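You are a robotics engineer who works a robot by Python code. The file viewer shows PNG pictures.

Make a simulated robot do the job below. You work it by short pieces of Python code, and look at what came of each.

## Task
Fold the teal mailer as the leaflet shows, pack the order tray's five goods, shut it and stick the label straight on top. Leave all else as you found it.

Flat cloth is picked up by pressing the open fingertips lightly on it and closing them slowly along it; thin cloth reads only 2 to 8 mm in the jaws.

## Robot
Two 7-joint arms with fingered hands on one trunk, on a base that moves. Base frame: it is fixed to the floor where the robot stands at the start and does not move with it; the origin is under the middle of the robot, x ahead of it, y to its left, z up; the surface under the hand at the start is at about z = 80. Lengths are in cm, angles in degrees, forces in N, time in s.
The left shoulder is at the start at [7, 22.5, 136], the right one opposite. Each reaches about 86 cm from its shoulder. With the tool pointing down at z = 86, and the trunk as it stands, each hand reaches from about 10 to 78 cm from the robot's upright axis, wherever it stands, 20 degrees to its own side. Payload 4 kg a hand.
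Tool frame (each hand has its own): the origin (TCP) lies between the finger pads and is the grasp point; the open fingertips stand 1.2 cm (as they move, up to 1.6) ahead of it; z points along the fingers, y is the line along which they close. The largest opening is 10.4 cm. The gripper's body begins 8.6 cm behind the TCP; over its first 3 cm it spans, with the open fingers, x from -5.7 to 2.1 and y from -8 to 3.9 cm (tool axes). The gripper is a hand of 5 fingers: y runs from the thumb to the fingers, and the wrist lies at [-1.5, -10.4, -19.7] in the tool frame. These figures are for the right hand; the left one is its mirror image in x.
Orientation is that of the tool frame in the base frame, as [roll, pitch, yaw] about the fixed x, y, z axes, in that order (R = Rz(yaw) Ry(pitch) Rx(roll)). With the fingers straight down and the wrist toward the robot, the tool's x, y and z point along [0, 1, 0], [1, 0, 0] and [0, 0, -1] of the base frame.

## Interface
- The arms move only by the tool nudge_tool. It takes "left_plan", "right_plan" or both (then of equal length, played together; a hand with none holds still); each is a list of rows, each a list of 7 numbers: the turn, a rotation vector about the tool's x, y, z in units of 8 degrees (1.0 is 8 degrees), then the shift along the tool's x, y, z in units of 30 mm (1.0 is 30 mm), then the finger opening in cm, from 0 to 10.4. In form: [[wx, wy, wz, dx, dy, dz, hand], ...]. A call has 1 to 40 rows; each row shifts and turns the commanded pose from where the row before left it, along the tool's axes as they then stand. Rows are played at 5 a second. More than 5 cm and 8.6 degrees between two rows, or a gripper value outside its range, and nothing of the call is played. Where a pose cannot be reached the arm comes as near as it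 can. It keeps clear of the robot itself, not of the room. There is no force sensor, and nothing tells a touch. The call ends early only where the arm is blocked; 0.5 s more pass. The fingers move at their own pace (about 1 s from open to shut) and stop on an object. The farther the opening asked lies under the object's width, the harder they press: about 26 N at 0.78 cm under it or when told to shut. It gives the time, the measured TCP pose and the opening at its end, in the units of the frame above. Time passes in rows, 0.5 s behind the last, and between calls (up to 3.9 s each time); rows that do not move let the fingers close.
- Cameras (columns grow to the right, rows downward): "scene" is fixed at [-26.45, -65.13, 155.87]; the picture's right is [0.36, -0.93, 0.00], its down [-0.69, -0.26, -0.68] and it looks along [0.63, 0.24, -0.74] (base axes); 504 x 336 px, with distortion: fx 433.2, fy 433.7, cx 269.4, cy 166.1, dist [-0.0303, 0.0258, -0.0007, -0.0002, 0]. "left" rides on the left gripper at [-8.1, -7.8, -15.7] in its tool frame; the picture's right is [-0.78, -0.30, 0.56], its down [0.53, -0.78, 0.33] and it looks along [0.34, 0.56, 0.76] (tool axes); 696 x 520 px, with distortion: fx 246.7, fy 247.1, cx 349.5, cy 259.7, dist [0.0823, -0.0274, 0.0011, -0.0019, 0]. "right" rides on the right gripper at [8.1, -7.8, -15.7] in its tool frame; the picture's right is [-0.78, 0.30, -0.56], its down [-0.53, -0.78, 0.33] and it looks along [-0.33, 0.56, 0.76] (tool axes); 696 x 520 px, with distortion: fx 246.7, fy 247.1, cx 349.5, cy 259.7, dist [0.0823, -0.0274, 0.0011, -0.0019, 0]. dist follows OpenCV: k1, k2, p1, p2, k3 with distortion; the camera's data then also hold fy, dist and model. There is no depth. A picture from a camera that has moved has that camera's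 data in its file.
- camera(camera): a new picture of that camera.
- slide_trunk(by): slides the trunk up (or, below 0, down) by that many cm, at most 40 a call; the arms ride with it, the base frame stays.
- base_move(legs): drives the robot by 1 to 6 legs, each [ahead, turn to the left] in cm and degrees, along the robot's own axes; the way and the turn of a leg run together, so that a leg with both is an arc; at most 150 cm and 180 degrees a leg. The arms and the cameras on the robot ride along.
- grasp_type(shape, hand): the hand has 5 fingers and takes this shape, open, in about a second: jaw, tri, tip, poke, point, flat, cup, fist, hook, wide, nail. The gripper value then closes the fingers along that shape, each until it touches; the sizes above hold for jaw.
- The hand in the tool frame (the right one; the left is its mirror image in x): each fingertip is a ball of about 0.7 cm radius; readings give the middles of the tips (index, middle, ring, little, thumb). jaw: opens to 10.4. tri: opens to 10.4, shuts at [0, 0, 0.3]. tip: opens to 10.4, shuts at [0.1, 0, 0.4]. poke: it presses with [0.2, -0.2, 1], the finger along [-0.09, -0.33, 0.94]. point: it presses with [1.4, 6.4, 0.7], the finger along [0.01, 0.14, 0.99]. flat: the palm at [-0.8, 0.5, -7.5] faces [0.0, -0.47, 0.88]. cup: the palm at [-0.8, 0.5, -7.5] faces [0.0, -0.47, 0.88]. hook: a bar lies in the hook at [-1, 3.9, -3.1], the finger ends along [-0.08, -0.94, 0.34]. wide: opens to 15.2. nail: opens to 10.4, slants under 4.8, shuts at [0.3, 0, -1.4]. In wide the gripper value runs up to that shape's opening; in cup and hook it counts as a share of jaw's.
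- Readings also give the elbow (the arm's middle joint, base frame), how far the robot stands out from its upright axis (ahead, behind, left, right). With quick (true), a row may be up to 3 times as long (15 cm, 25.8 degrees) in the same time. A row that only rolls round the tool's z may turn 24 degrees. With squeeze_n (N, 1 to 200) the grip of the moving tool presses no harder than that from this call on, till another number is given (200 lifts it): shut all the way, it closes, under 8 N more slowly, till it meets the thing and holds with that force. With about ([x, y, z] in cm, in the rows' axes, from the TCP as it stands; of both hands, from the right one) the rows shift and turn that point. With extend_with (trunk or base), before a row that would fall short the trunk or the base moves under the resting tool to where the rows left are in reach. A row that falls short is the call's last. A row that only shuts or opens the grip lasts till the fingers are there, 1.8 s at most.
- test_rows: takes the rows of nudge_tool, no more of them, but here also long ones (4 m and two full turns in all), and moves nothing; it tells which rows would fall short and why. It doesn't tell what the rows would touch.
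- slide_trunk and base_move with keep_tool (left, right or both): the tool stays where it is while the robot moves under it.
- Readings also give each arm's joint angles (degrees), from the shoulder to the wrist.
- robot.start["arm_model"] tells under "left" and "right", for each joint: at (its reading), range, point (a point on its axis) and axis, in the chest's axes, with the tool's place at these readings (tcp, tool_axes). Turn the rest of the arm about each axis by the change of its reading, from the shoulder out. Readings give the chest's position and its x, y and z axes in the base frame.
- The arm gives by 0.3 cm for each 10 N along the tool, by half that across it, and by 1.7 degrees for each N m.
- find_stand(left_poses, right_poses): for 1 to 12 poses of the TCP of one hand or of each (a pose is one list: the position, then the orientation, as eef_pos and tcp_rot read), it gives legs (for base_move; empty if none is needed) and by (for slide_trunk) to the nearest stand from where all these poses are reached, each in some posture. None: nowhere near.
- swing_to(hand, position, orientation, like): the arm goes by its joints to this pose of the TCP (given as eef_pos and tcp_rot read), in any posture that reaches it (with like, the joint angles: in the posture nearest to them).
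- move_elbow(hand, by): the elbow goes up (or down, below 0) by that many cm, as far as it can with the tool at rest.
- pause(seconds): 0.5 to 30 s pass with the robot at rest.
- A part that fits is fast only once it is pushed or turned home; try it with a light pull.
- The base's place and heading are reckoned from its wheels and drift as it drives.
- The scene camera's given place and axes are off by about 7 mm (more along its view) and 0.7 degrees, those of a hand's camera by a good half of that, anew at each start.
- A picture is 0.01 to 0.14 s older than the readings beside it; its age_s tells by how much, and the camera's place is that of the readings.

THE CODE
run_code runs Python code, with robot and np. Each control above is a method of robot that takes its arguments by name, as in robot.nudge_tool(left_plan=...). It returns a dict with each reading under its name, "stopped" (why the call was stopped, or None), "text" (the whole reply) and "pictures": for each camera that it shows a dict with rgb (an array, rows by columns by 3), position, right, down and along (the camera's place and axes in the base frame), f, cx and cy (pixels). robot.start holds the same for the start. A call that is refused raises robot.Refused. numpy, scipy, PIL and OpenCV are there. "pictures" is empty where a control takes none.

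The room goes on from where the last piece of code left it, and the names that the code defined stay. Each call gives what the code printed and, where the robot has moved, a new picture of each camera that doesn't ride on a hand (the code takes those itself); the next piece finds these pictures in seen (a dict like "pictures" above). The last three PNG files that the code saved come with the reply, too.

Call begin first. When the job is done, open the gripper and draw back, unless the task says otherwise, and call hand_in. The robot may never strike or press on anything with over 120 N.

Request:
begin()

```text
The code runs in /workdir/runs/start0.
clock: 0.0
left_eef_pos: [56.12, -3.2, 110.34]
left_tcp_rot: [-179.9, 0.1, 89.9]
left_opening: 10.37
left_shape: jaw
left_fingertips: [[-0.59, 5.8, 0.36], [1.11, 5.88, 0.37], [2.77, 5.95, -0.09], [4.31, 5.66, -1.88], [0.02, -5.86, 0.26]]
left_joint angles: [47.9, 1.8, -49.7, 95.6, 9.7, -101.2, 50.9]
left_elbow: [32.55, 21.97, 114.92]
right_eef_pos: [38.07, -40.47, 99.31]
right_tcp_rot: [-180.0, 0.0, 90.0]
right_opening: 10.34
right_shape: jaw
right_fingertips: [[0.63, 5.8, 0.33], [-1.09, 5.85, 0.4], [-2.74, 5.99, 0.03], [-4.32, 5.69, -1.87], [0.0, -5.92, 0.21]]
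right_joint angles: [21.9, 96.4, -63.2, 125.2, 22.8, -30.9, 73.1]
right_elbow: [7.2, -55.54, 138.29]
trunk travel left (down, up): [-85.5, 8.5]
robot x, y, heading: [0.04, -0.07, 0.0]
stands out: [63.7, 27.0, 30.8, 62.3]
chest position: [0.06, -0.06, 136.0]
chest axes: [[1.0, 0.0, -0.0002], [0.0, 1.0, 0.0002], [0.0002, -0.0002, 1.0]]
at 0 s; pictures: scene
```

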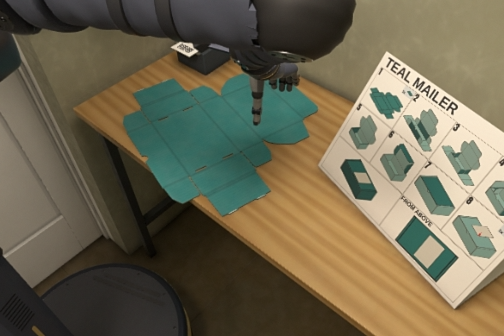

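```python
from PIL import Image
import json
print(robot.start.keys())
print(robot.start['arm_model'])
def save(p,name,s=1):
    im=Image.fromarray(p['rgb'])
    if s!=1: im=im.resize((int(im.width*s),int(im.height*s)),Image.LANCZOS)
    im.save(name)
rl=robot.camera(camera='left'); rr=robot.camera(camera='right')
print(rl['text'])
print({k:v for k,v in rl['pictures']['left'].items() if k!='rgb'})
save(rl['pictures']['left'],'l.png',1.5); save(rr['pictures']['right'],'r.png',1.5)
save(robot.start['pictures']['scene'],'s.png',2.5)
```

```text
dict_keys(['stopped', 'text', 'clock', 'left_eef_pos', 'left_tcp_rot', 'left_opening', 'left_shape', 'left_fingertips', 'left_joint angles', 'left_elbow', 'right_eef_pos', 'right_tcp_rot', 'right_opening', 'right_shape', 'right_fingertips', 'right_joint angles', 'right_elbow', 'trunk travel left (down, up)', 'robot x, y, heading', 'stands out', 'chest position', 'chest axes', 'pictures', 'arm_model'])
{'left': {'at': [47.93, 1.82, -49.67, 95.58, 9.68, -101.25, 50.94], 'range': [[-66.0, 170.0], [-23.0, 147.0], [-147.0, 147.0], [2.0, 144.0], [-164.0, 164.0], [-115.0, 115.0], [-172.0, 172.0]], 'point': [[6.98, 15.53, 0.0], [6.98, 22.53, 0.0], [14.33, 22.84, -6.63], [32.37, 22.05, -21.16], [37.68, 14.41, -17.17], [45.63, -1.64, -6.06], [48.94, -1.63, -10.45]], 'axis': [[0.0, -1.0, 0.0002], [0.6699, 0.0001, 0.7425], [-0.7421, -0.0316, 0.6696], [-0.4954, -0.647, -0.5797], [-0.3772, 0.7613, -0.5273], [-0.6199, -0.6306, -0.4669], [-0.6012, -0.0007, 0.7991]], 'slides': [False, False, False, False, False, False, False], 'tcp': [56.06, -3.13, -25.79], 'tool_axes': [[-0.0008, 1.0, 0.0002], [1.0, 0.0008, -0.0007], [-0.0007, 0.0002, -1.0]]}, 'right': {'at': [21.91, 96.38, -63.25, 125.2, 22.83, -30.93, 73.07], 'range': [[-66.0, 170.0], [-23.0, 147.0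], [-147.0, 147.0], [2.0, 144.0], [-164.0, 164.0], [-115.0, 115.0], [-172.0, 172.0]], 'point': [[6.98, -15.47, 0.01], [6.98, -22.47, 0.01], [6.57, -32.31, 1.03], [7.11, -55.47, 2.11], [14.21, -52.33, -4.38], [27.61, -41.96, -16.92], [30.92, -41.96, -21.31]], 'axis': [[0.0, -1.0, 0.0002], [-0.9277, -0.0001, -0.3732], [-0.0415, -0.9938, 0.1033], [0.6615, 0.0502, 0.7483], [0.6358, 0.4917, -0.595], [0.764, -0.2911, 0.5758], [0.6019, 0.0, -0.7986]], 'slides': [False, False, False, False, False, False, False], 'tcp': [38.06, -40.46, -36.65], 'tool_axes': [[-0.0001, 1.0, 0.0], [1.0, 0.0001, 0.0001], [0.0001, 0.0, -1.0]]}}
taken
{'position': array([ 48.27, -11.42, 126.  ]), 'right': array([-0.2947, -0.7761, -0.5574]), 'down': array([-0.7774,  0.5339, -0.3325]), 'along': array([ 0.5557,  0.3354, -0.7607]), 'f': 246.7, 'cx': 349.5, 'cy': 259.7, 'fy': 247.1, 'dist': array([ 0.0823, -0.0274,  0.0011, -0.0019,  0.    ]), 'model': 'radial', 'age_s': 0.048}
at 0 s; pictures: l.png, r.png, s.png
```

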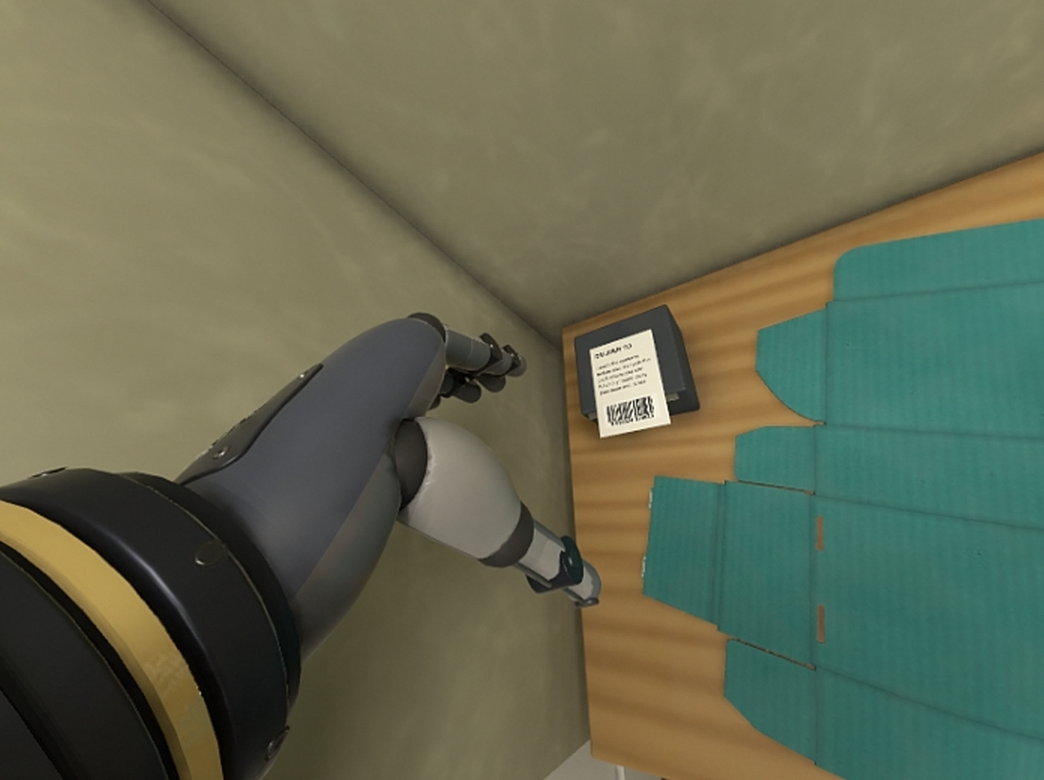

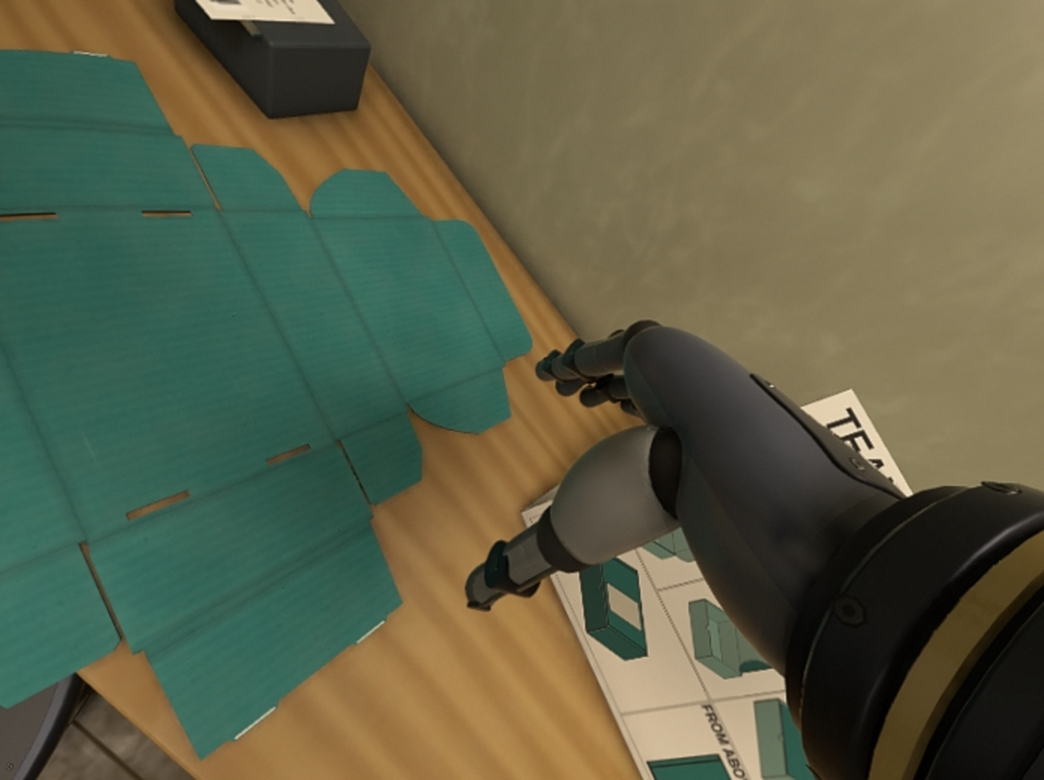

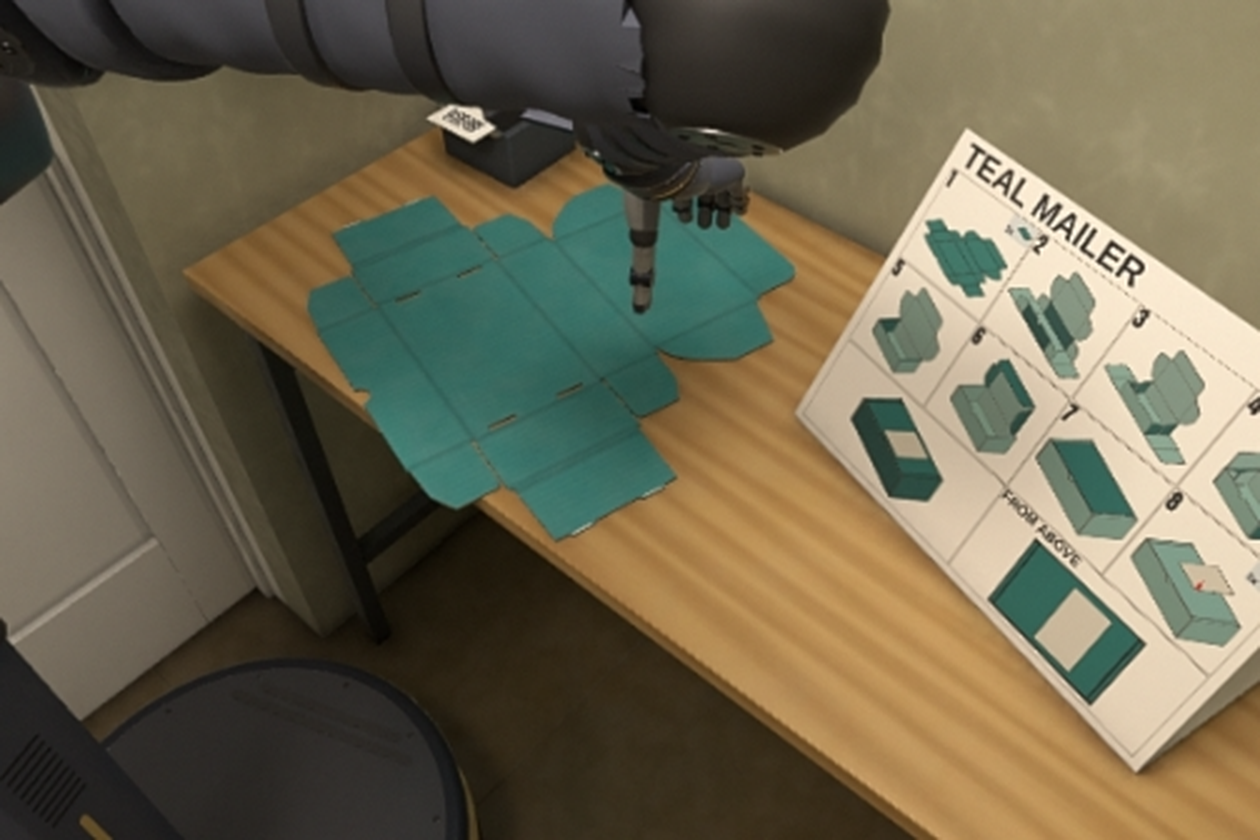

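```python
import time, cv2
from scipy.spatial.transform import Rotation as Rot, Slerp
np.set_printoptions(precision=2,suppress=True)
def rpy2R(r): return Rot.from_euler('xyz',r,degrees=True).as_matrix()
def R2rpy(R): return Rot.from_matrix(R).as_euler('xyz',degrees=True)
def K(p): return np.array([[p['f'],0,p['cx']],[0,p.get('fy',p['f']),p['cy']],[0,0,1.]])
def Rc(p): return np.array([p['right'],p['down'],p['along']],float)
def proj(p,P):
    P=np.atleast_2d(np.array(P,float)); C=(P-np.array(p['position']))@Rc(p).T
    uv,_=cv2.projectPoints(C,np.zeros(3),np.zeros(3),K(p),np.array(p['dist'],float))
    return uv.reshape(-1,2)
def ray(p,uv):
    uv=np.atleast_2d(np.array(uv,float))
    n=cv2.undistortPointsIter(uv.reshape(-1,1,2),K(p),np.array(p['dist'],float),None,None,(cv2.TERM_CRITERIA_COUNT|cv2.TERM_CRITERIA_EPS,100,1e-9)).reshape(-1,2)
    d=np.c_[n,np.ones(len(n))]@Rc(p)
    return d/np.linalg.norm(d,axis=1,keepdims=True)
def onz(p,uv,z):
    d=ray(p,uv); o=np.array(p['position'],float)
    return o+d*((z-o[2])/d[:,2])[:,None]
def tri(obs):
    A=np.zeros((3,3));b=np.zeros(3)
    for p,uv in obs:
        d=ray(p,uv)[0];M=np.eye(3)-np.outer(d,d);A+=M;b+=M@np.array(p['position'])
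    X=np.linalg.solve(A,b)
    return X,[float(np.linalg.norm((np.eye(3)-np.outer(ray(p,uv)[0],ray(p,uv)[0]))@(X-np.array(p['position'])))) for p,uv in obs]
S0=robot.start['pictures']['scene']; L0=rl['pictures']['left']; R0=rr['pictures']['right']
print({k:v for k,v in S0.items() if k!='rgb'})
print(rl.keys())
# slot ends near left side
print(tri([(L0,np.array([820,517])/1.5),(R0,np.array([191,213])/1.5),(S0,np.array([481,269])/2.5)]))
print(tri([(L0,np.array([820,550])/1.5),(R0,np.array([142,213])/1.5),(S0,np.array([457,277])/2.5)]))
print(tri([(L0,np.array([655,476])/1.5),(R0,np.array([135,61])/1.5),(S0,np.array([436,196])/2.5)]))
print(onz(S0,np.array([[184,272],[890,840],[437,130],[885,258],[795,413],[1137,772]])/2.5,80))
import os; print(os.listdir('.'))
```

```text
{'position': array([-26.45, -65.13, 155.87]), 'right': array([ 0.36, -0.93,  0.  ]), 'down': array([-0.69, -0.26, -0.68]), 'along': array([ 0.63,  0.24, -0.74]), 'f': 433.2, 'cx': 269.4, 'cy': 166.1, 'fy': 433.7, 'dist': array([-0.03,  0.03, -0.  , -0.  ,  0.  ]), 'model': 'radial', 'age_s': 0.073}
dict_keys(['stopped', 'text', 'taken', 'pictures'])
(array([ 50.7 , -14.22,  80.88]), [0.1949905471614293, 0.29232950661450574, 0.47979754136186903])
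(array([ 48.42, -12.57,  80.97]), [0.20997584319607548, 0.2973740878684899, 0.4863479035277534])
(array([60.21, -3.19, 80.99]), [0.05763521893887741, 0.2486983212698421, 0.30256313481983615])
[[ 39.52  16.93  80.  ]
 [  6.26 -68.97  80.  ]
 [ 73.63   4.72  80.  ]
 [ 68.86 -53.8   80.  ]
 [ 43.08 -51.11  80.  ]
 [ 17.55 -84.84  80.  ]]
['now.json', '.link', 'r.png', '.new', '.mark', 's.png', '.shown', 'l.png', 'printed.txt', 'pics']
at 0 s; pictures: none, as the robot has not moved
```

```python
ST={'last':robot.start}
def upd(r):
    if 'left_eef_pos' in r: ST['last']=r
    return r
def pose(h):
    r=ST['last']; return np.array(r[h+'_eef_pos'],float), rpy2R(r[h+'_tcp_rot'])
def opening(h): return ST['last'][h+'_opening']
def show(r=None):
    r=r or ST['last']
    print('t',r['clock'],'stopped:',r['stopped'])
    for h in('left','right'):
        print(' ',h,r[h+'_eef_pos'],r[h+'_tcp_rot'],'op',r[h+'_opening'],r[h+'_shape'],'q',r[h+'_joint angles'],'el',r[h+'_elbow'])
CAMP={'left':np.array([-8.1,-7.8,-15.7]),'right':np.array([8.1,-7.8,-15.7])}
CAMR={}
for h,p in(('left',L0),('right',R0)):
    P,R=pose(h); M=R.T@Rc(p).T
    U,_,Vt=np.linalg.svd(M); CAMR[h]=U@Vt; CAMP[h]=R.T@(np.array(p['position'])-P)
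    print(CAMP[h],CAMR[h].T)
def unit(v): v=np.array(v,float); return v/np.linalg.norm(v)
def campose(h,c,target,down):
    a=unit(np.array(target,float)-np.array(c,float)); d=np.array(down,float); d=unit(d-a*(d@a)); r=np.cross(d,a)
    R=np.c_[r,d,a]@CAMR[h].T
    return np.array(c,float)-R@CAMP[h],R
def rows_between(P0,R0_,P1,R1,o,n):
    rows=[];P=P0.copy();R=R0_.copy()
    w=Rot.from_matrix(R0_.T@R1).as_rotvec()
    for i in range(1,n+1):
        Pn=P0+(P1-P0)*i/n; Rn=R0_@Rot.from_rotvec(w*i/n).as_matrix()
        rows.append(list(np.degrees(Rot.from_matrix(R.T@Rn).as_rotvec())/8)+list(R.T@(Pn-P)/3)+[o])
        P,R=Pn,Rn
    return rows
def nsteps(P0,R0_,P1,R1,v,w):
    return max(1,int(np.ceil(max(np.linalg.norm(P1-P0)/v,np.degrees(Rot.from_matrix(R0_.T@R1).magnitude())/w)-1e-6)))
def cam(h,name=None,s=1.5):
    p=robot.camera(camera=h)['pictures'][h]
    if name: save(p,name,s)
    return p
n_=np.array([0.932,-0.361,0]); v_=np.array([0.361,0.932,0]); z_=np.array([0,0,1.])
c=np.array([37,-71,91.])-n_*26+z_*22
for roll in(0,45,90,-45):
    a=unit(np.array([37,-71,91.])+ -v_*0-c)
    d=Rot.from_rotvec(a*np.radians(roll)).apply(-z_)
    P,R=campose('right',c,[37,-71,91],d); print(roll,P,R2rpy(R),R[:,2])
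    P0,R0_=pose('right')
    print(robot.test_rows(right_plan=rows_between(P0,R0_,P,R,10.4,10))['text'])
```

```text
[ -8.26  -7.86 -15.63] [[-0.78 -0.29  0.56]
 [ 0.53 -0.78  0.33]
 [ 0.34  0.56  0.76]]
[  8.06  -7.85 -15.7 ] [[-0.78  0.3  -0.56]
 [-0.53 -0.78  0.33]
 [-0.33  0.56  0.76]]
0 [ 24.29 -65.92  98.11] [162.55 -38.6   62.16] [ 0.54  0.39 -0.75]
every row is in reach
right fingertips at the last pose, as now bent (base frame): [[29.1, -68.9, 99.7], [28.6, -70.1, 98.6], [27.7, -71.5, 97.8], [26.0, -73.1, 98.2], [19.9, -62.2, 96.6]]
45 [ 25.82 -63.96  98.95] [-165.01  -67.41    5.21] [ 0.86  0.34 -0.37]
every row is in reach
right fingertips at the last pose, as now bent (base frame): [[28.2, -69.3, 98.9], [27.7, -69.4, 97.2], [26.7, -69.6, 95.8], [24.4, -70.1, 95.2], [24.1, -58.4, 99.5]]
90 [ 27.62 -63.7  100.83] [-96.59 -53.92 -86.41] [ 1.   -0.03 -0.07]
right hand would fall short: row 9, 10 (row 9: joint 2, 7 at its end (1 is at the shoulder); short by 1.8 cm and 11.0 degrees; another posture of the arm reaches the last pose; with extend_with the robot looks for a place from which the rows are in reach)
right fingertips at the last pose, as now bent (base frame): [[27.6, -68.8, 98.0], [27.6, -67.8, 96.5], [27.2, -66.8, 95.2], [25.2, -65.7, 94.2], [28.2, -58.9, 104.3]]
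-45 [ 23.94 -68.42  98.79] [167.2   -4.9   90.33] [ 0.22  0.08 -0.97]
every row is in reach
right fingertips at the last pose, as now bent (base frame): [[29.7, -67.9, 99.9], [29.8, -69.6, 99.7], [29.7, -71.3, 99.9], [29.1, -73.0, 101.6], [18.3, -68.4, 97.3]]
at 0 s; pictures: scene
```

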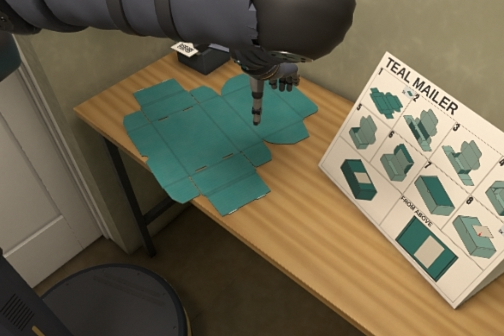

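```python
CMD={h:[*pose(h),10.4] for h in('left','right')}
def sync(h=None):
    for k in ([h] if h else ['left','right']):
        P,R=pose(k); CMD[k][0]=P;CMD[k][1]=R
def build(wps,v=3.0,w=7.0):
    # wps: dict hand-> list of (P,R,o) (None keeps); segments are synchronous
    hs=list(wps); n=len(wps[hs[0]]); cur={h:list(CMD[h]) for h in hs}; rows={h:[] for h in hs}; ends={h:[] for h in hs}
    for i in range(n):
        tg={}
        for h in hs:
            wp=wps[h][i]
            if wp is None: wp=(None,None,None)
            wp=tuple(wp)+(None,)*(3-len(wp))
            tg[h]=[cur[h][k] if wp[k] is None else (np.array(wp[k],float) if k<2 else wp[k]) for k in range(3)]
        m=max(nsteps(cur[h][0],cur[h][1],tg[h][0],tg[h][1],v,w) for h in hs)
        for h in hs:
            rows[h]+=rows_between(cur[h][0],cur[h][1],tg[h][0],tg[h][1],tg[h][2],m); cur[h]=tg[h]
    return rows,cur
def go(left=None,right=None,v=3.0,w=7.0,test=False,quiet=False,**kw):
    wps={h:(x if isinstance(x,list) else [x]) for h,x in(('left',left),('right',right)) if x is not None}
    rows,cur=build(wps,v,w); N=len(next(iter(rows.values())))
    if test:
        if N>40:
            rows,cur=build(wps,v*N/30,w*N/30)
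        t=robot.test_rows(**{h+'_plan':[[float(a) for a in r] for r in rows[h]] for h in rows})['text']
        t='\n'.join(l for l in t.split('\n') if 'fingertips at' not in l); print('TEST',t); return 'every row is in reach' in t and 'fall short' not in t
    for s in range(0,N,40):
        r=upd(robot.nudge_tool(**{h+'_plan':[[float(a) for a in x] for x in rows[h][s:s+40]] for h in rows},**kw))
        if r['stopped']:
            print('STOPPED',r['stopped']); sync()
            for h in rows: CMD[h][2]=cur[h][2]
            show(); return r
    for h in rows:
        CMD[h]=cur[h]; P,R=pose(h)
        if not quiet: print(h,'at',P,'err',P-cur[h][0],'rot err %.1f'%np.degrees(Rot.from_matrix(R.T@cur[h][1]).magnitude()),'op',opening(h))
    return r
c=np.array([37,-71,91.])-n_*27+z_*27
tgt=np.array([37,-71,91.])-v_*20
a=unit(tgt-c); d=Rot.from_rotvec(a*np.radians(-10)).apply(-z_)
P,R=campose('right',c,tgt,d); print(P,R2rpy(R))
P0,R0_=pose('right')
pl=[(P0+[-8,0,8],None),(P,R)]
if go(right=pl,test=True):
    r=go(right=pl); print(r['text']); R1=cam('right','r.png',2)
```

```text
[ 18.24 -72.22 103.44] [160.32 -30.97  33.28]
TEST every row is in reach
right at [ 18.25 -72.38 103.41] err [ 0.01 -0.16 -0.03] rot err 0.3 op 10.34
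clock: 3.7
left_eef_pos: [56.09, -3.23, 110.34]
left_tcp_rot: [-179.9, 0.0, 89.9]
left_opening: 10.37
left_shape: jaw
left_fingertips: [[-0.59, 5.8, 0.36], [1.11, 5.88, 0.37], [2.77, 5.95, -0.09], [4.31, 5.66, -1.88], [0.02, -5.86, 0.26]]
left_joint angles: [47.9, 1.8, -49.7, 95.6, 9.7, -101.2, 50.9]
left_elbow: [32.55, 21.97, 114.92]
right_eef_pos: [18.25, -72.38, 103.41]
right_tcp_rot: [160.3, -31.3, 33.4]
right_opening: 10.34
right_shape: jaw
right_fingertips: [[0.63, 5.8, 0.33], [-1.09, 5.85, 0.4], [-2.74, 5.99, 0.03], [-4.32, 5.69, -1.87], [0.0, -5.92, 0.21]]
right_joint angles: [99.2, 141.6, -125.9, 95.1, 8.5, 3.3, 104.7]
right_elbow: [-17.18, -44.38, 131.14]
right joints allow a turn about the tool's z of: [200.0, -360.0]
trunk travel left (down, up): [-85.5, 8.5]
robot x, y, heading: [0.04, -0.07, 0.0]
stands out: [63.7, 27.0, 30.8, 80.4]
chest position: [0.03, -0.09, 136.0]
chest axes: [[1.0, 0.0, 0.0001], [0.0, 1.0, 0.0005], [-0.0001, -0.0005, 1.0]]
at 4 s; pictures: scene, r.png
```

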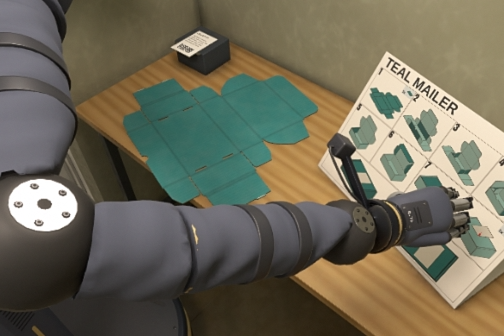

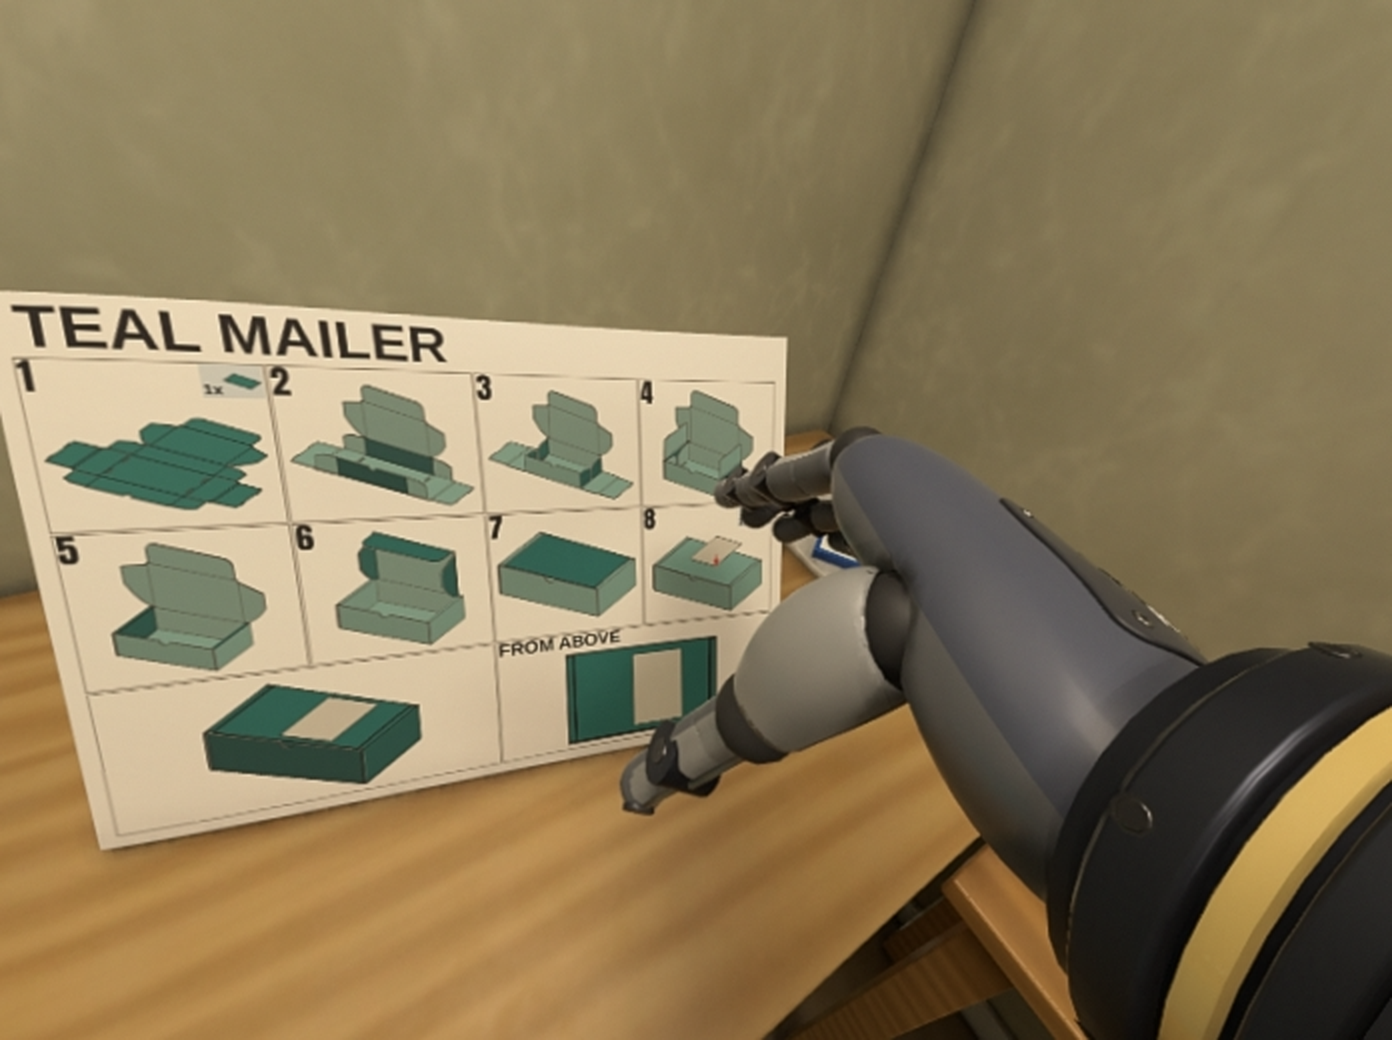

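```python
print(tri([(R1,np.array([102,849])/2),(S0,np.array([795,413])/2.5)]))
print(tri([(R1,np.array([14,358])/2),(S0,np.array([950,170])/2.5)]))
print(tri([(R1,np.array([502,762])/2),(S0,np.array([948,566])/2.5)]))
print(tri([(R1,np.array([642,505])/2),(S0,np.array([1180,478])/2.5)]))
print(tri([(R1,np.array([473,374])/2),(S0,np.array([1139,304])/2.5)]))
print(onz(R1,np.array([[785,545],[830,570],[833,430],[760,1038],[985,838]])/2,80))
im=Image.fromarray(R1['rgb']).crop((0,140,400,430)).resize((1600,1160),Image.LANCZOS); im.save('a.png')
```

```text
(array([ 42.43, -51.61,  80.19]), [0.5482623111570516, 0.5482623111570587])
(array([ 51.41, -60.45, 104.1 ]), [0.6566111472776879, 0.6566111472776942])
(array([ 27.5 , -68.17,  84.5 ]), [0.16214273784592592, 0.1621427378459828])
(array([ 28.94, -80.84,  98.47]), [0.5588370439563178, 0.5588370439563307])
(array([ 37.96, -75.71, 105.11]), [0.5560204298128567, 0.5560204298128283])
[[  27.1  -105.41   80.  ]
 [  21.17 -105.59   80.  ]
 [  36.52 -137.34   80.  ]
 [   7.81  -69.86   80.  ]
 [   0.48  -88.66   80.  ]]
at 4 s; pictures: a.png
```

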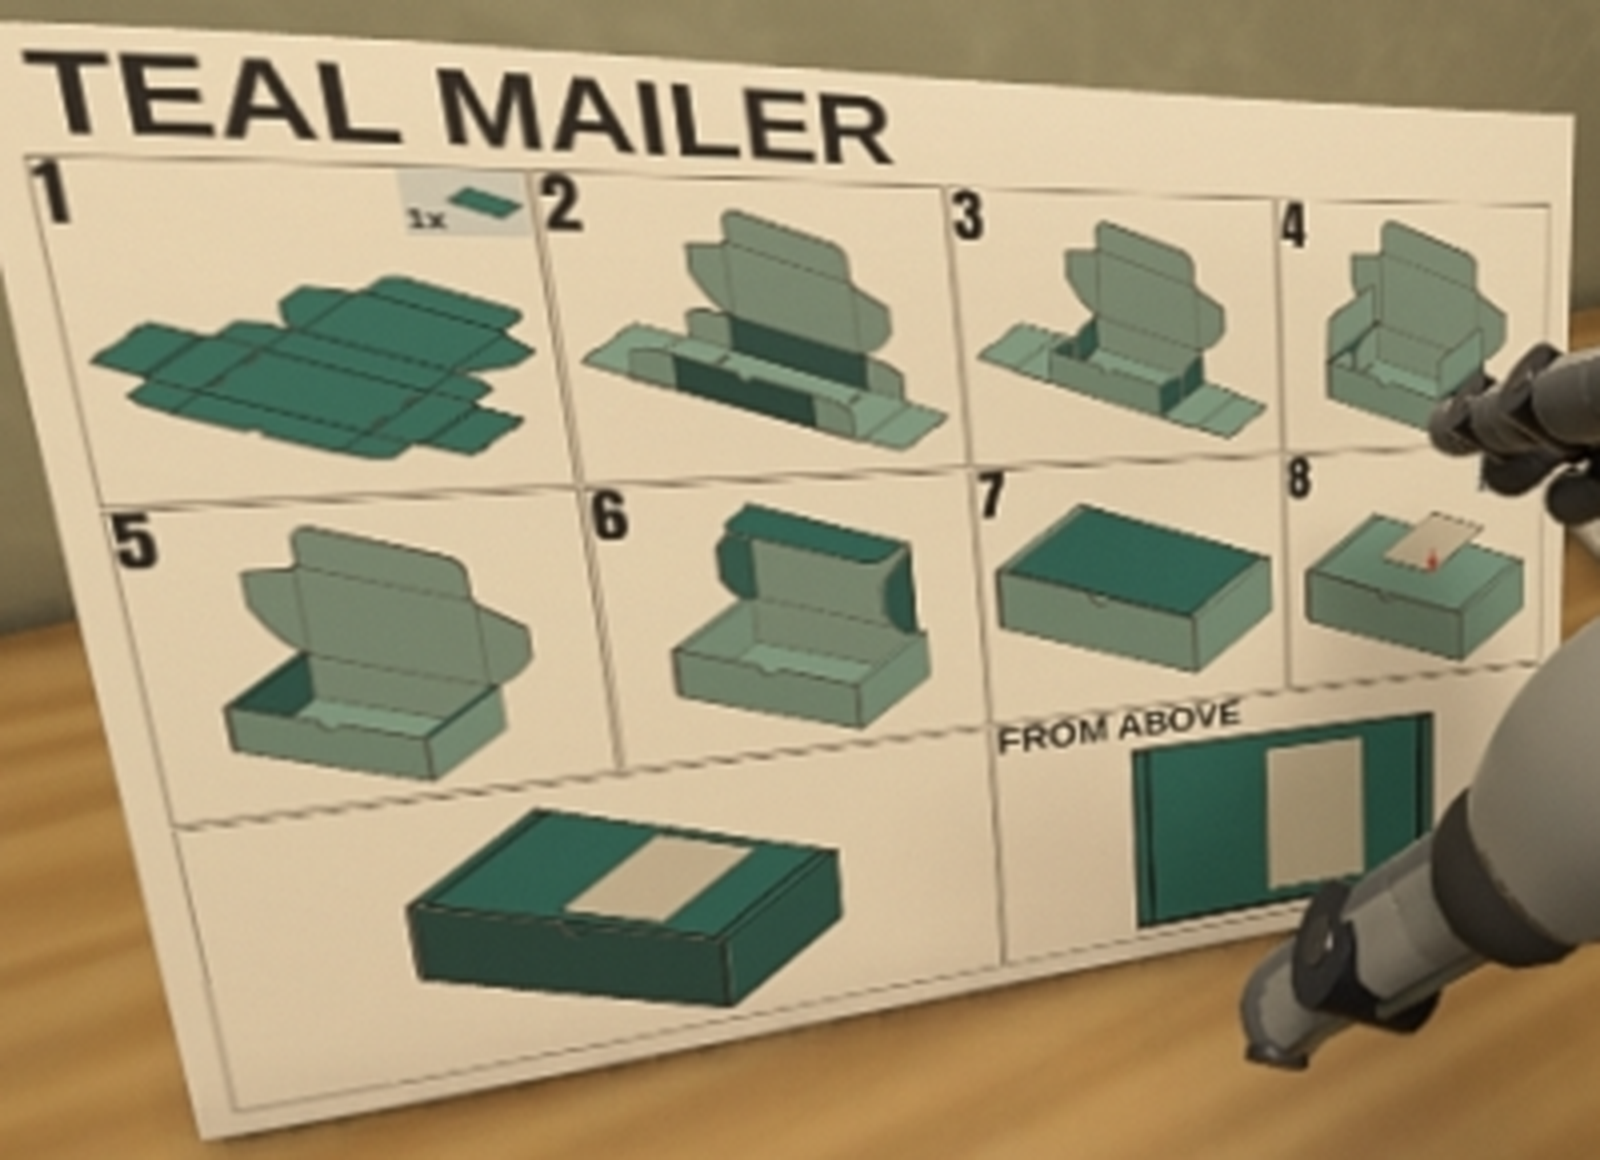

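```python
c=np.array([8,-76,124.])
tgt=np.array([14,-105,88.])
a=unit(tgt-c); d=Rot.from_rotvec(a*np.radians(-20)).apply(-z_)
P,R=campose('right',c,tgt,d); print(P,R2rpy(R))
pl=[(P,R)]
if go(right=pl,test=True):
    r=go(right=pl); show(); R2=cam('right','r.png',2)
```

```text
[  8.93 -85.56 107.24] [173.73 -24.11  13.51]
TEST every row is in reach
right at [  8.98 -85.56 107.43] err [0.05 0.   0.19] rot err 0.2 op 10.39
t 5.5 stopped: None
  left [56.1, -3.19, 110.32] [-179.9, 0.0, 90.0] op 10.37 jaw q [47.8, 1.9, -49.7, 95.5, 9.6, -101.2, 51.0] el [32.55, 21.97, 114.92]
  right [8.98, -85.56, 107.43] [173.9, -24.3, 13.5] op 10.39 jaw q [66.7, 123.3, -120.5, 68.1, 17.9, 15.5, 130.5] el [-8.85, -50.95, 141.95]
at 6 s; pictures: scene, r.png
```

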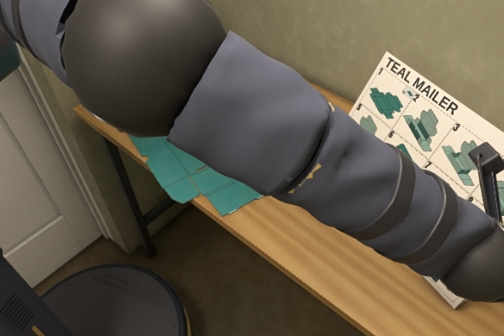

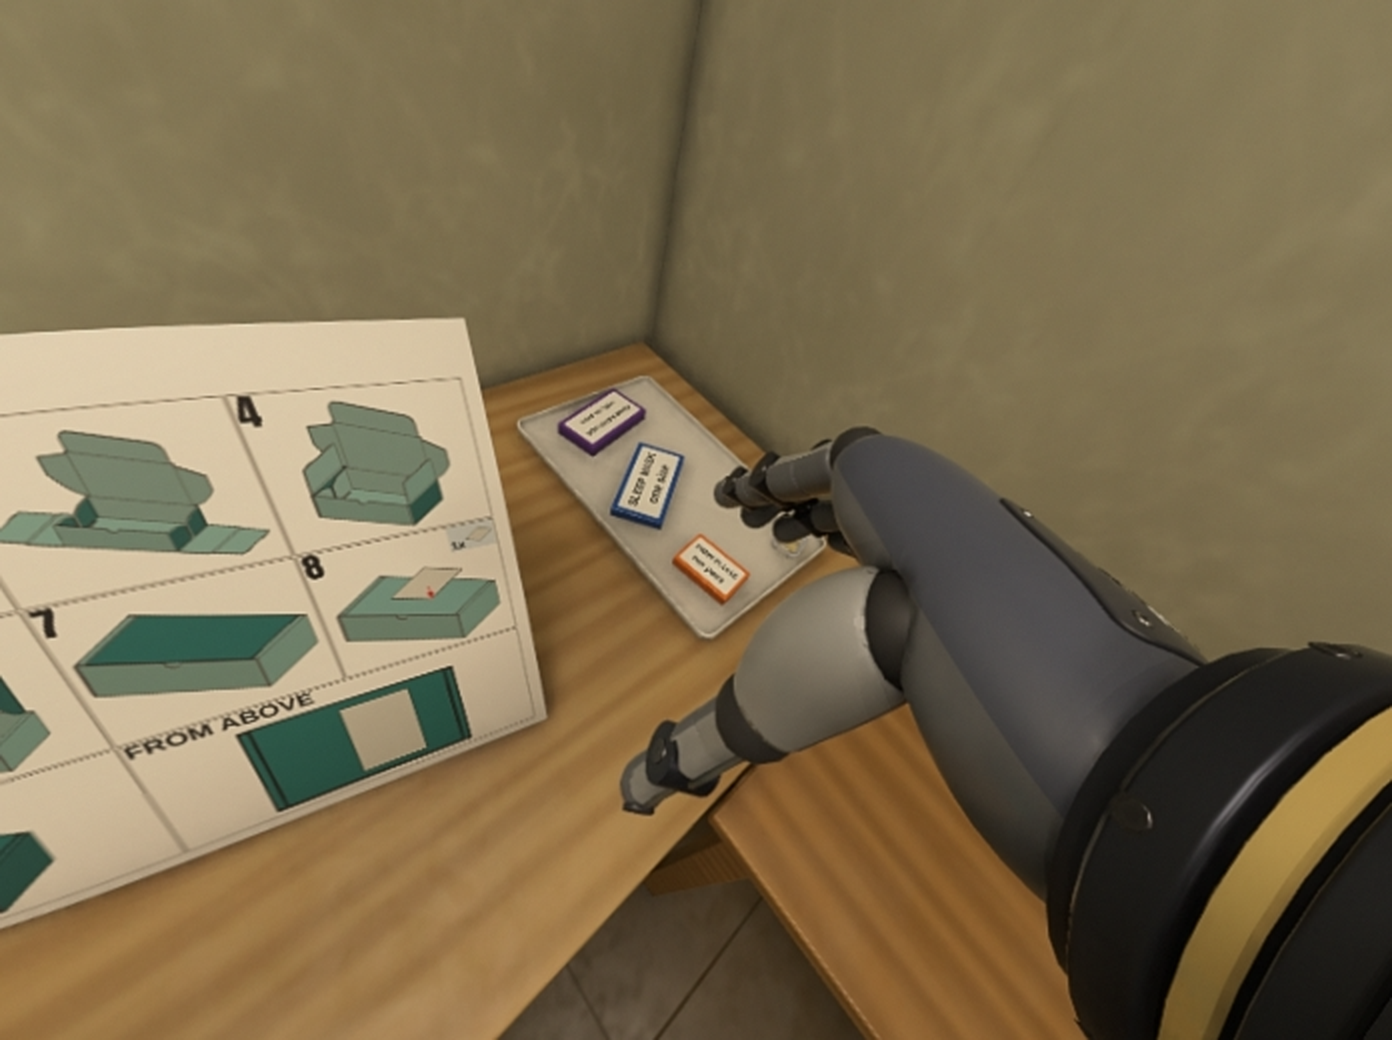

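```python
DOWN=rpy2R([180,0,90])
def Rz(a): return Rot.from_euler('z',a,degrees=True).as_matrix()
def Rax(ax,a): return Rot.from_rotvec(unit(ax)*np.radians(a)).as_matrix()
def ortho(p,org,ex,ey,xr,yr,res=0.05):
    # picture right = ex, picture down = ey
    xs=np.arange(xr[0],xr[1],res); ys=np.arange(yr[0],yr[1],res)
    X,Y=np.meshgrid(xs,ys); P=np.array(org,float)+X[...,None]*np.array(ex,float)+Y[...,None]*np.array(ey,float)
    C=(P-np.array(p['position']))@Rc(p).T
    zz=np.maximum(C[...,2],1e-3); x=C[...,0]/zz;y=C[...,1]/zz; r2=x*x+y*y; k1,k2,p1,p2,k3=p['dist']
    f=1+k1*r2+k2*r2*r2; xd=x*f+2*p1*x*y+p2*(r2+2*x*x); yd=y*f+p1*(r2+2*y*y)+2*p2*x*y
    u=p['f']*xd+p['cx']; v=p['fy']*yd+p['cy']; u[(r2>3.4)|(C[...,2]<0.01)]=-10
    return cv2.remap(p['rgb'],u.astype('f'),v.astype('f'),cv2.INTER_CUBIC)
pl=[([15,-65,112],None),([33,-40,108],Rz(-21)@DOWN)]
if go(right=pl,test=True):
    r=go(right=pl); show(); R3=cam('right','r.png',2)
a=ortho(L0,[0,0,80.3],-v_,-n_,(-50,40),(-90,-15),0.08); b=ortho(R3,[0,0,80.3],-v_,-n_,(-50,40),(-90,-15),0.08)
Image.fromarray(a).save('a.png');Image.fromarray(b).save('b.png')
```

```text
TEST right hand would fall short: row 17 (row 17: joint 4 at its end (1 is at the shoulder); short by 2.0 cm and 4.0 degrees; the last pose is in reach with the trunk moved by 5.0 cm; with extend_with the robot looks for a place from which the rows are in reach)
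Traceback (most recent call last):
  File "code7", line 17, in <module>
    a=ortho(L0,[0,0,80.3],-v_,-n_,(-50,40),(-90,-15),0.08); b=ortho(R3,[0,0,80.3],-v_,-n_,(-50,40),(-90,-15),0.08)
                                                                    ^^
NameError: name 'R3' is not defined
at 6 s; pictures: scene
```

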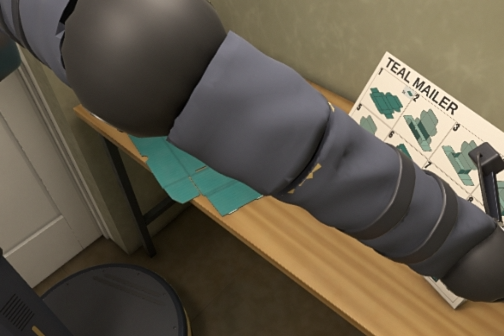

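```python
pl=[([15,-68,110],None),([36,-42,102],Rz(-21)@DOWN)]
if go(right=pl,test=True):
    r=go(right=pl); show(); R3=cam('right','r.png',1.5)
    a=ortho(L0,[0,0,80.3],-v_,-n_,(-50,40),(-90,-15),0.08); b=ortho(R3,[0,0,80.3],-v_,-n_,(-50,40),(-90,-15),0.08)
    Image.fromarray(a).save('a.png');Image.fromarray(b).save('b.png')
```

```text
TEST every row is in reach
right at [ 35.93 -42.06 102.12] err [-0.07 -0.06  0.12] rot err 0.2 op 10.39
t 9.9 stopped: None
  left [56.09, -3.2, 110.34] [-179.9, 0.1, 89.9] op 10.37 jaw q [47.8, 1.9, -49.7, 95.5, 9.6, -101.1, 51.0] el [32.55, 21.97, 114.92]
  right [35.93, -42.06, 102.12] [180.0, 0.0, 69.2] op 10.39 jaw q [50.3, 99.3, -88.0, 133.2, 22.7, -49.0, 88.2] el [4.65, -55.36, 138.03]
at 10 s; pictures: scene, r.png, a.png, b.png
```

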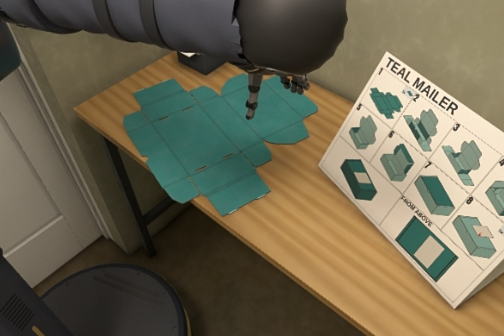

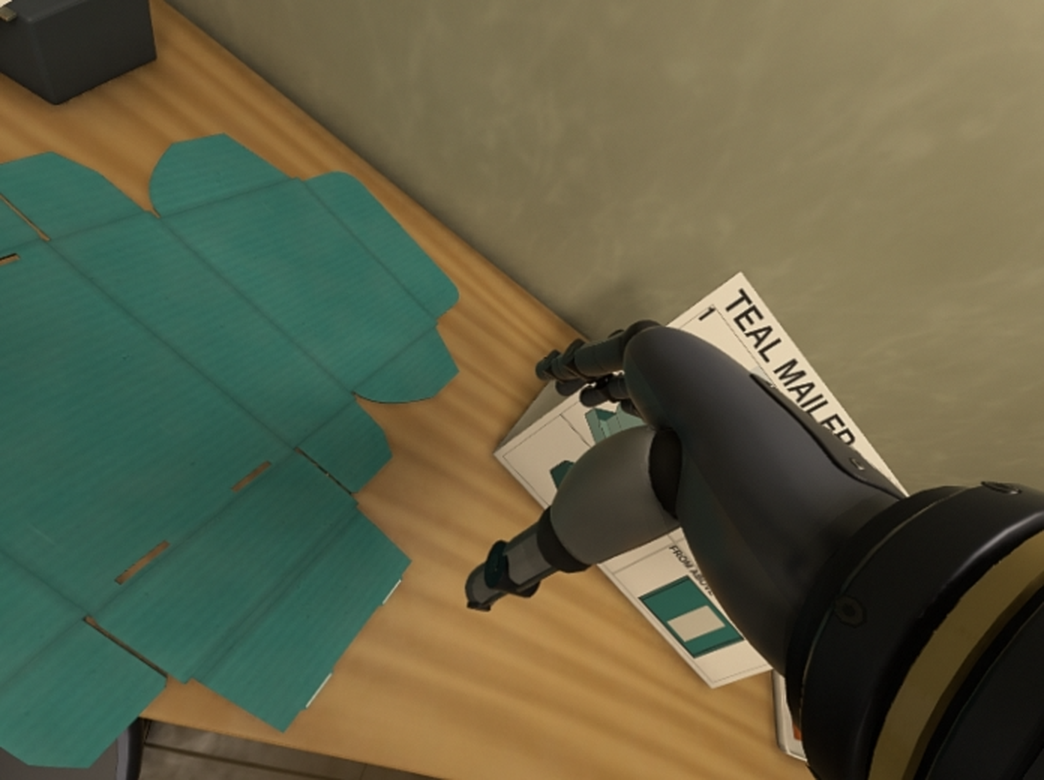

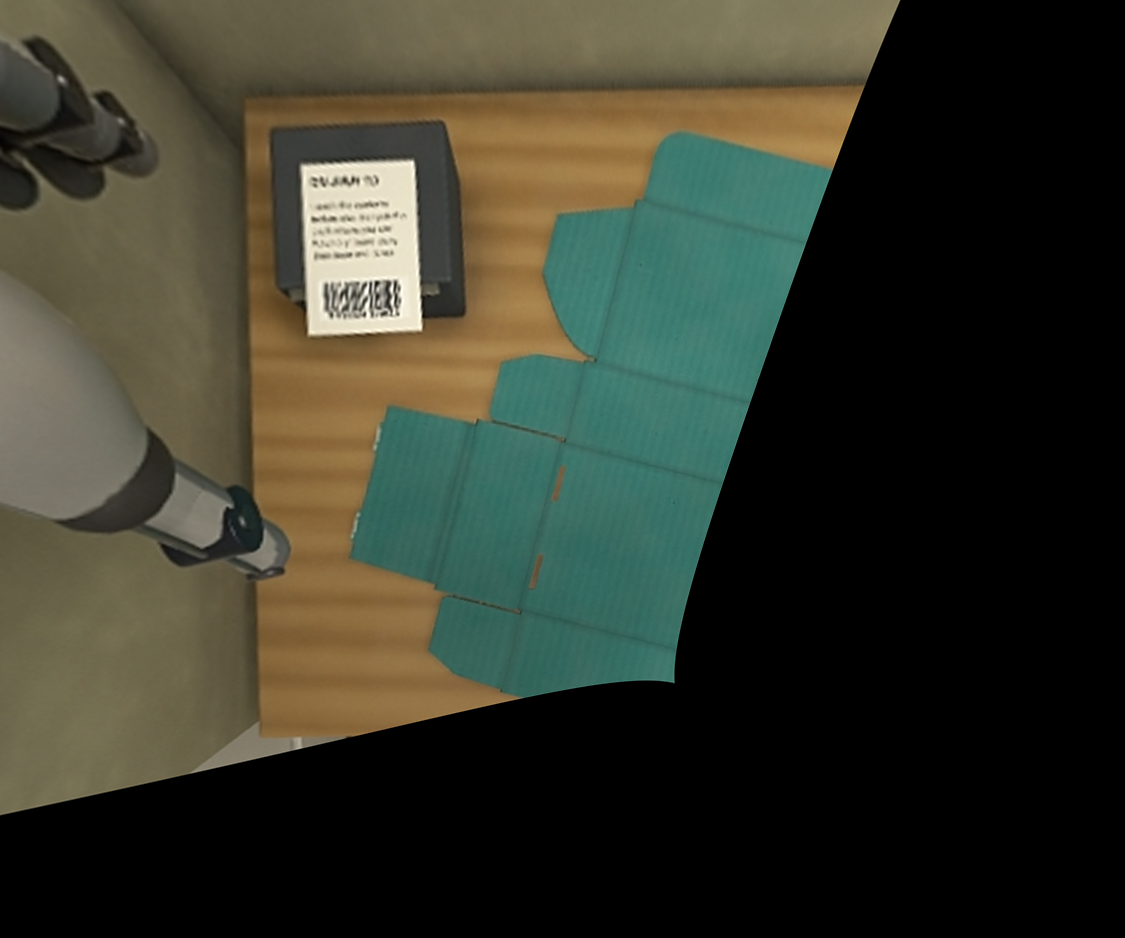

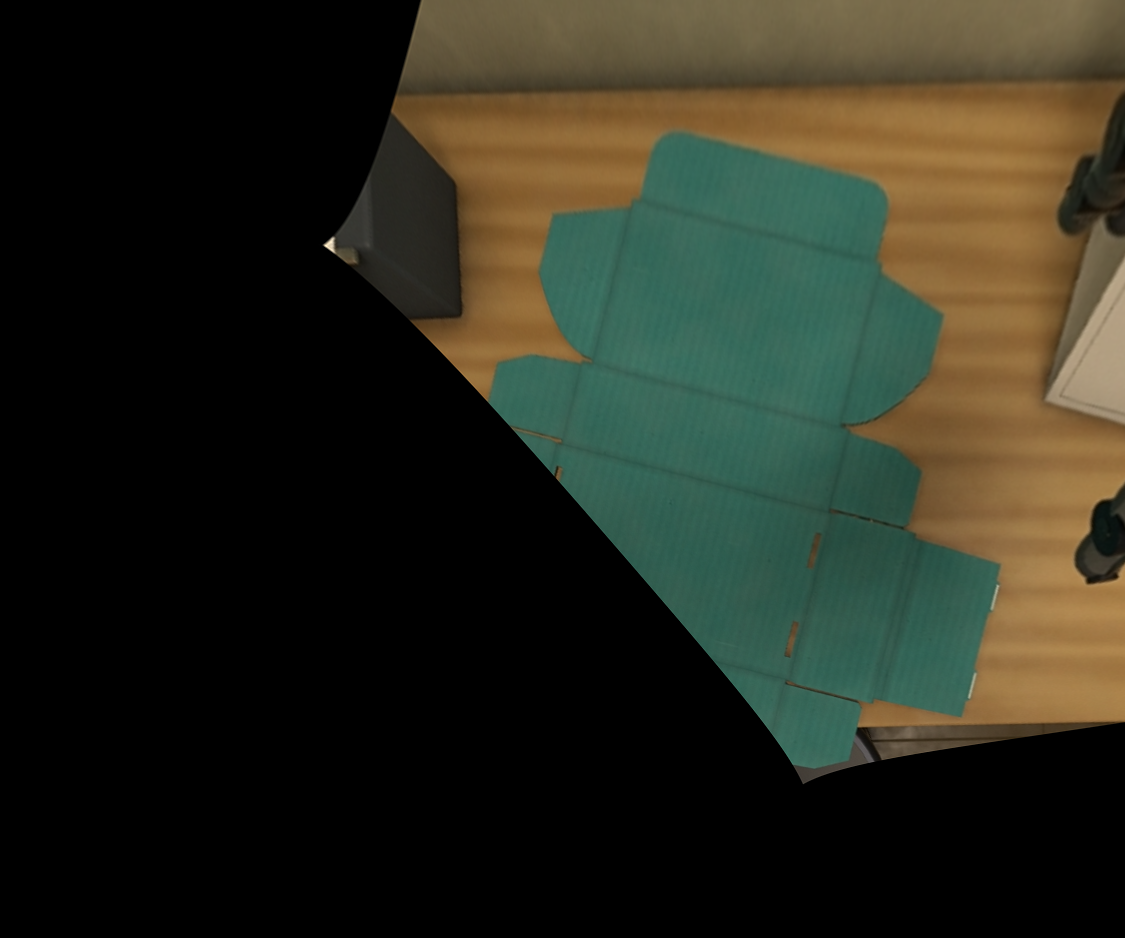

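```python
th=np.radians(-20); n_=np.array([np.cos(th),np.sin(th),0]); v_=np.array([-np.sin(th),np.cos(th),0])
def uv(P): P=np.atleast_2d(P); return np.c_[P@n_,P@v_,P[:,2]]
print('floor pts',uv(onz(S0,np.array([[327,636],[262,595],[80,725],[380,640],[470,520]])/2.5,0)))
print('table corners',uv(onz(L0,np.array([[563,328],[592,755],[1040,153]])/1.5,80)))
print('R2',uv(onz(R2,np.array([[643,343],[497,1038],[750,765],[517,423],[648,376],[707,637],[827,548],[712,820],[870,1030]])/2,80)))
print('R3',uv(onz(R3,np.array([[160,2],[580,335],[150,718],[440,775],[495,455],[712,686]])/1.5,80)))
print('corner line rays',uv(ray(L0,np.array([[125,0],[563,335]])/1.5)),uv(L0['position']))
print('corner line rays',uv(ray(R2,np.array([[703,0],[652,335]])/2)),uv(R2['position']))
c=np.array([33,-26,116.]); 
for tg,dn in(([46,-35,80],[-1,0.3,0]),([46,-35,80],[-1,-0.3,0]),([46,-35,80],[-1,1,0])):
    P,R=campose('right',c,tg,dn); print(P,R2rpy(R),R[:,2]); go(right=(P,R),test=True)
```

```text
floor pts [[30.96 34.29  0.  ]
 [28.59 49.18  0.  ]
 [-4.17 50.47  0.  ]
 [36.24 27.07  0.  ]
 [62.57 34.29  0.  ]]
table corners [[ 82.84  28.62  80.  ]
 [ 31.63  28.6   80.  ]
 [ 82.89 -20.76  80.  ]]
R2 [[  82.16 -114.59   80.  ]
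 [  31.29  -63.31   80.  ]
 [  31.06  -85.42   80.  ]
 [  75.77  -90.19   80.  ]
 [  75.76 -110.35   80.  ]
 [  41.6   -90.18   80.  ]
 [  40.97 -109.58   80.  ]
 [  30.42  -80.28   80.  ]
 [  15.05  -80.5    80.  ]]
R3 [[ 82.52  16.83  80.  ]
 [ 82.82 -41.8   80.  ]
 [ 31.39 -19.86  80.  ]
 [ 31.56 -40.52  80.  ]
 [ 57.38 -35.19  80.  ]
 [ 45.01 -75.68  80.  ]]
corner line rays [[ 0.76  0.64  0.08]
 [ 0.53  0.38 -0.76]] [[ 49.26   5.78 126.  ]]
corner line rays [[ 0.71 -0.7  -0.13]
 [ 0.6  -0.59 -0.54]] [[ 33.67 -68.59 124.21]]
[ 36.25 -29.47  97.28] [-169.04  -23.83   49.69] [ 0.11  0.43 -0.9 ]
TEST every row is in reach
[ 36.15 -31.43  97.73] [-166.62  -10.41   80.52] [-0.2   0.21 -0.96]
TEST every row is in reach
[ 37.24 -27.95  97.26] [-164.    -35.27   18.91] [ 0.44  0.44 -0.78]
TEST every row is in reach
at 10 s; pictures: scene
```

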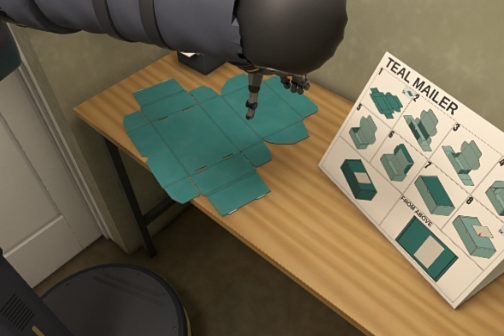

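```python
VIEWS=[('left',L0,rpy2R(robot.start['left_tcp_rot'])),]
PICS={'L0':L0,'R0':R0,'R3':R3}
c=np.array([33,-26,116.]); 
P,R=campose('right',c,[46,-35,80],[-1,1,0]); go(right=(P,R)); PICS['R4']=R4=cam('right','r.png',1.5)
thb=np.radians(-34); bx=np.array([np.sin(thb),-np.cos(thb),0]); by=np.array([np.cos(thb),np.sin(thb),0])
b=ortho(R4,[40,-20,80.3],bx,-by,(-30,30),(-42,18),0.05); Image.fromarray(b).save('b.png')
```

```text
right at [ 37.3  -27.88  97.41] err [0.06 0.07 0.15] rot err 0.2 op 10.39
at 12 s; pictures: scene, r.png, b.png
```

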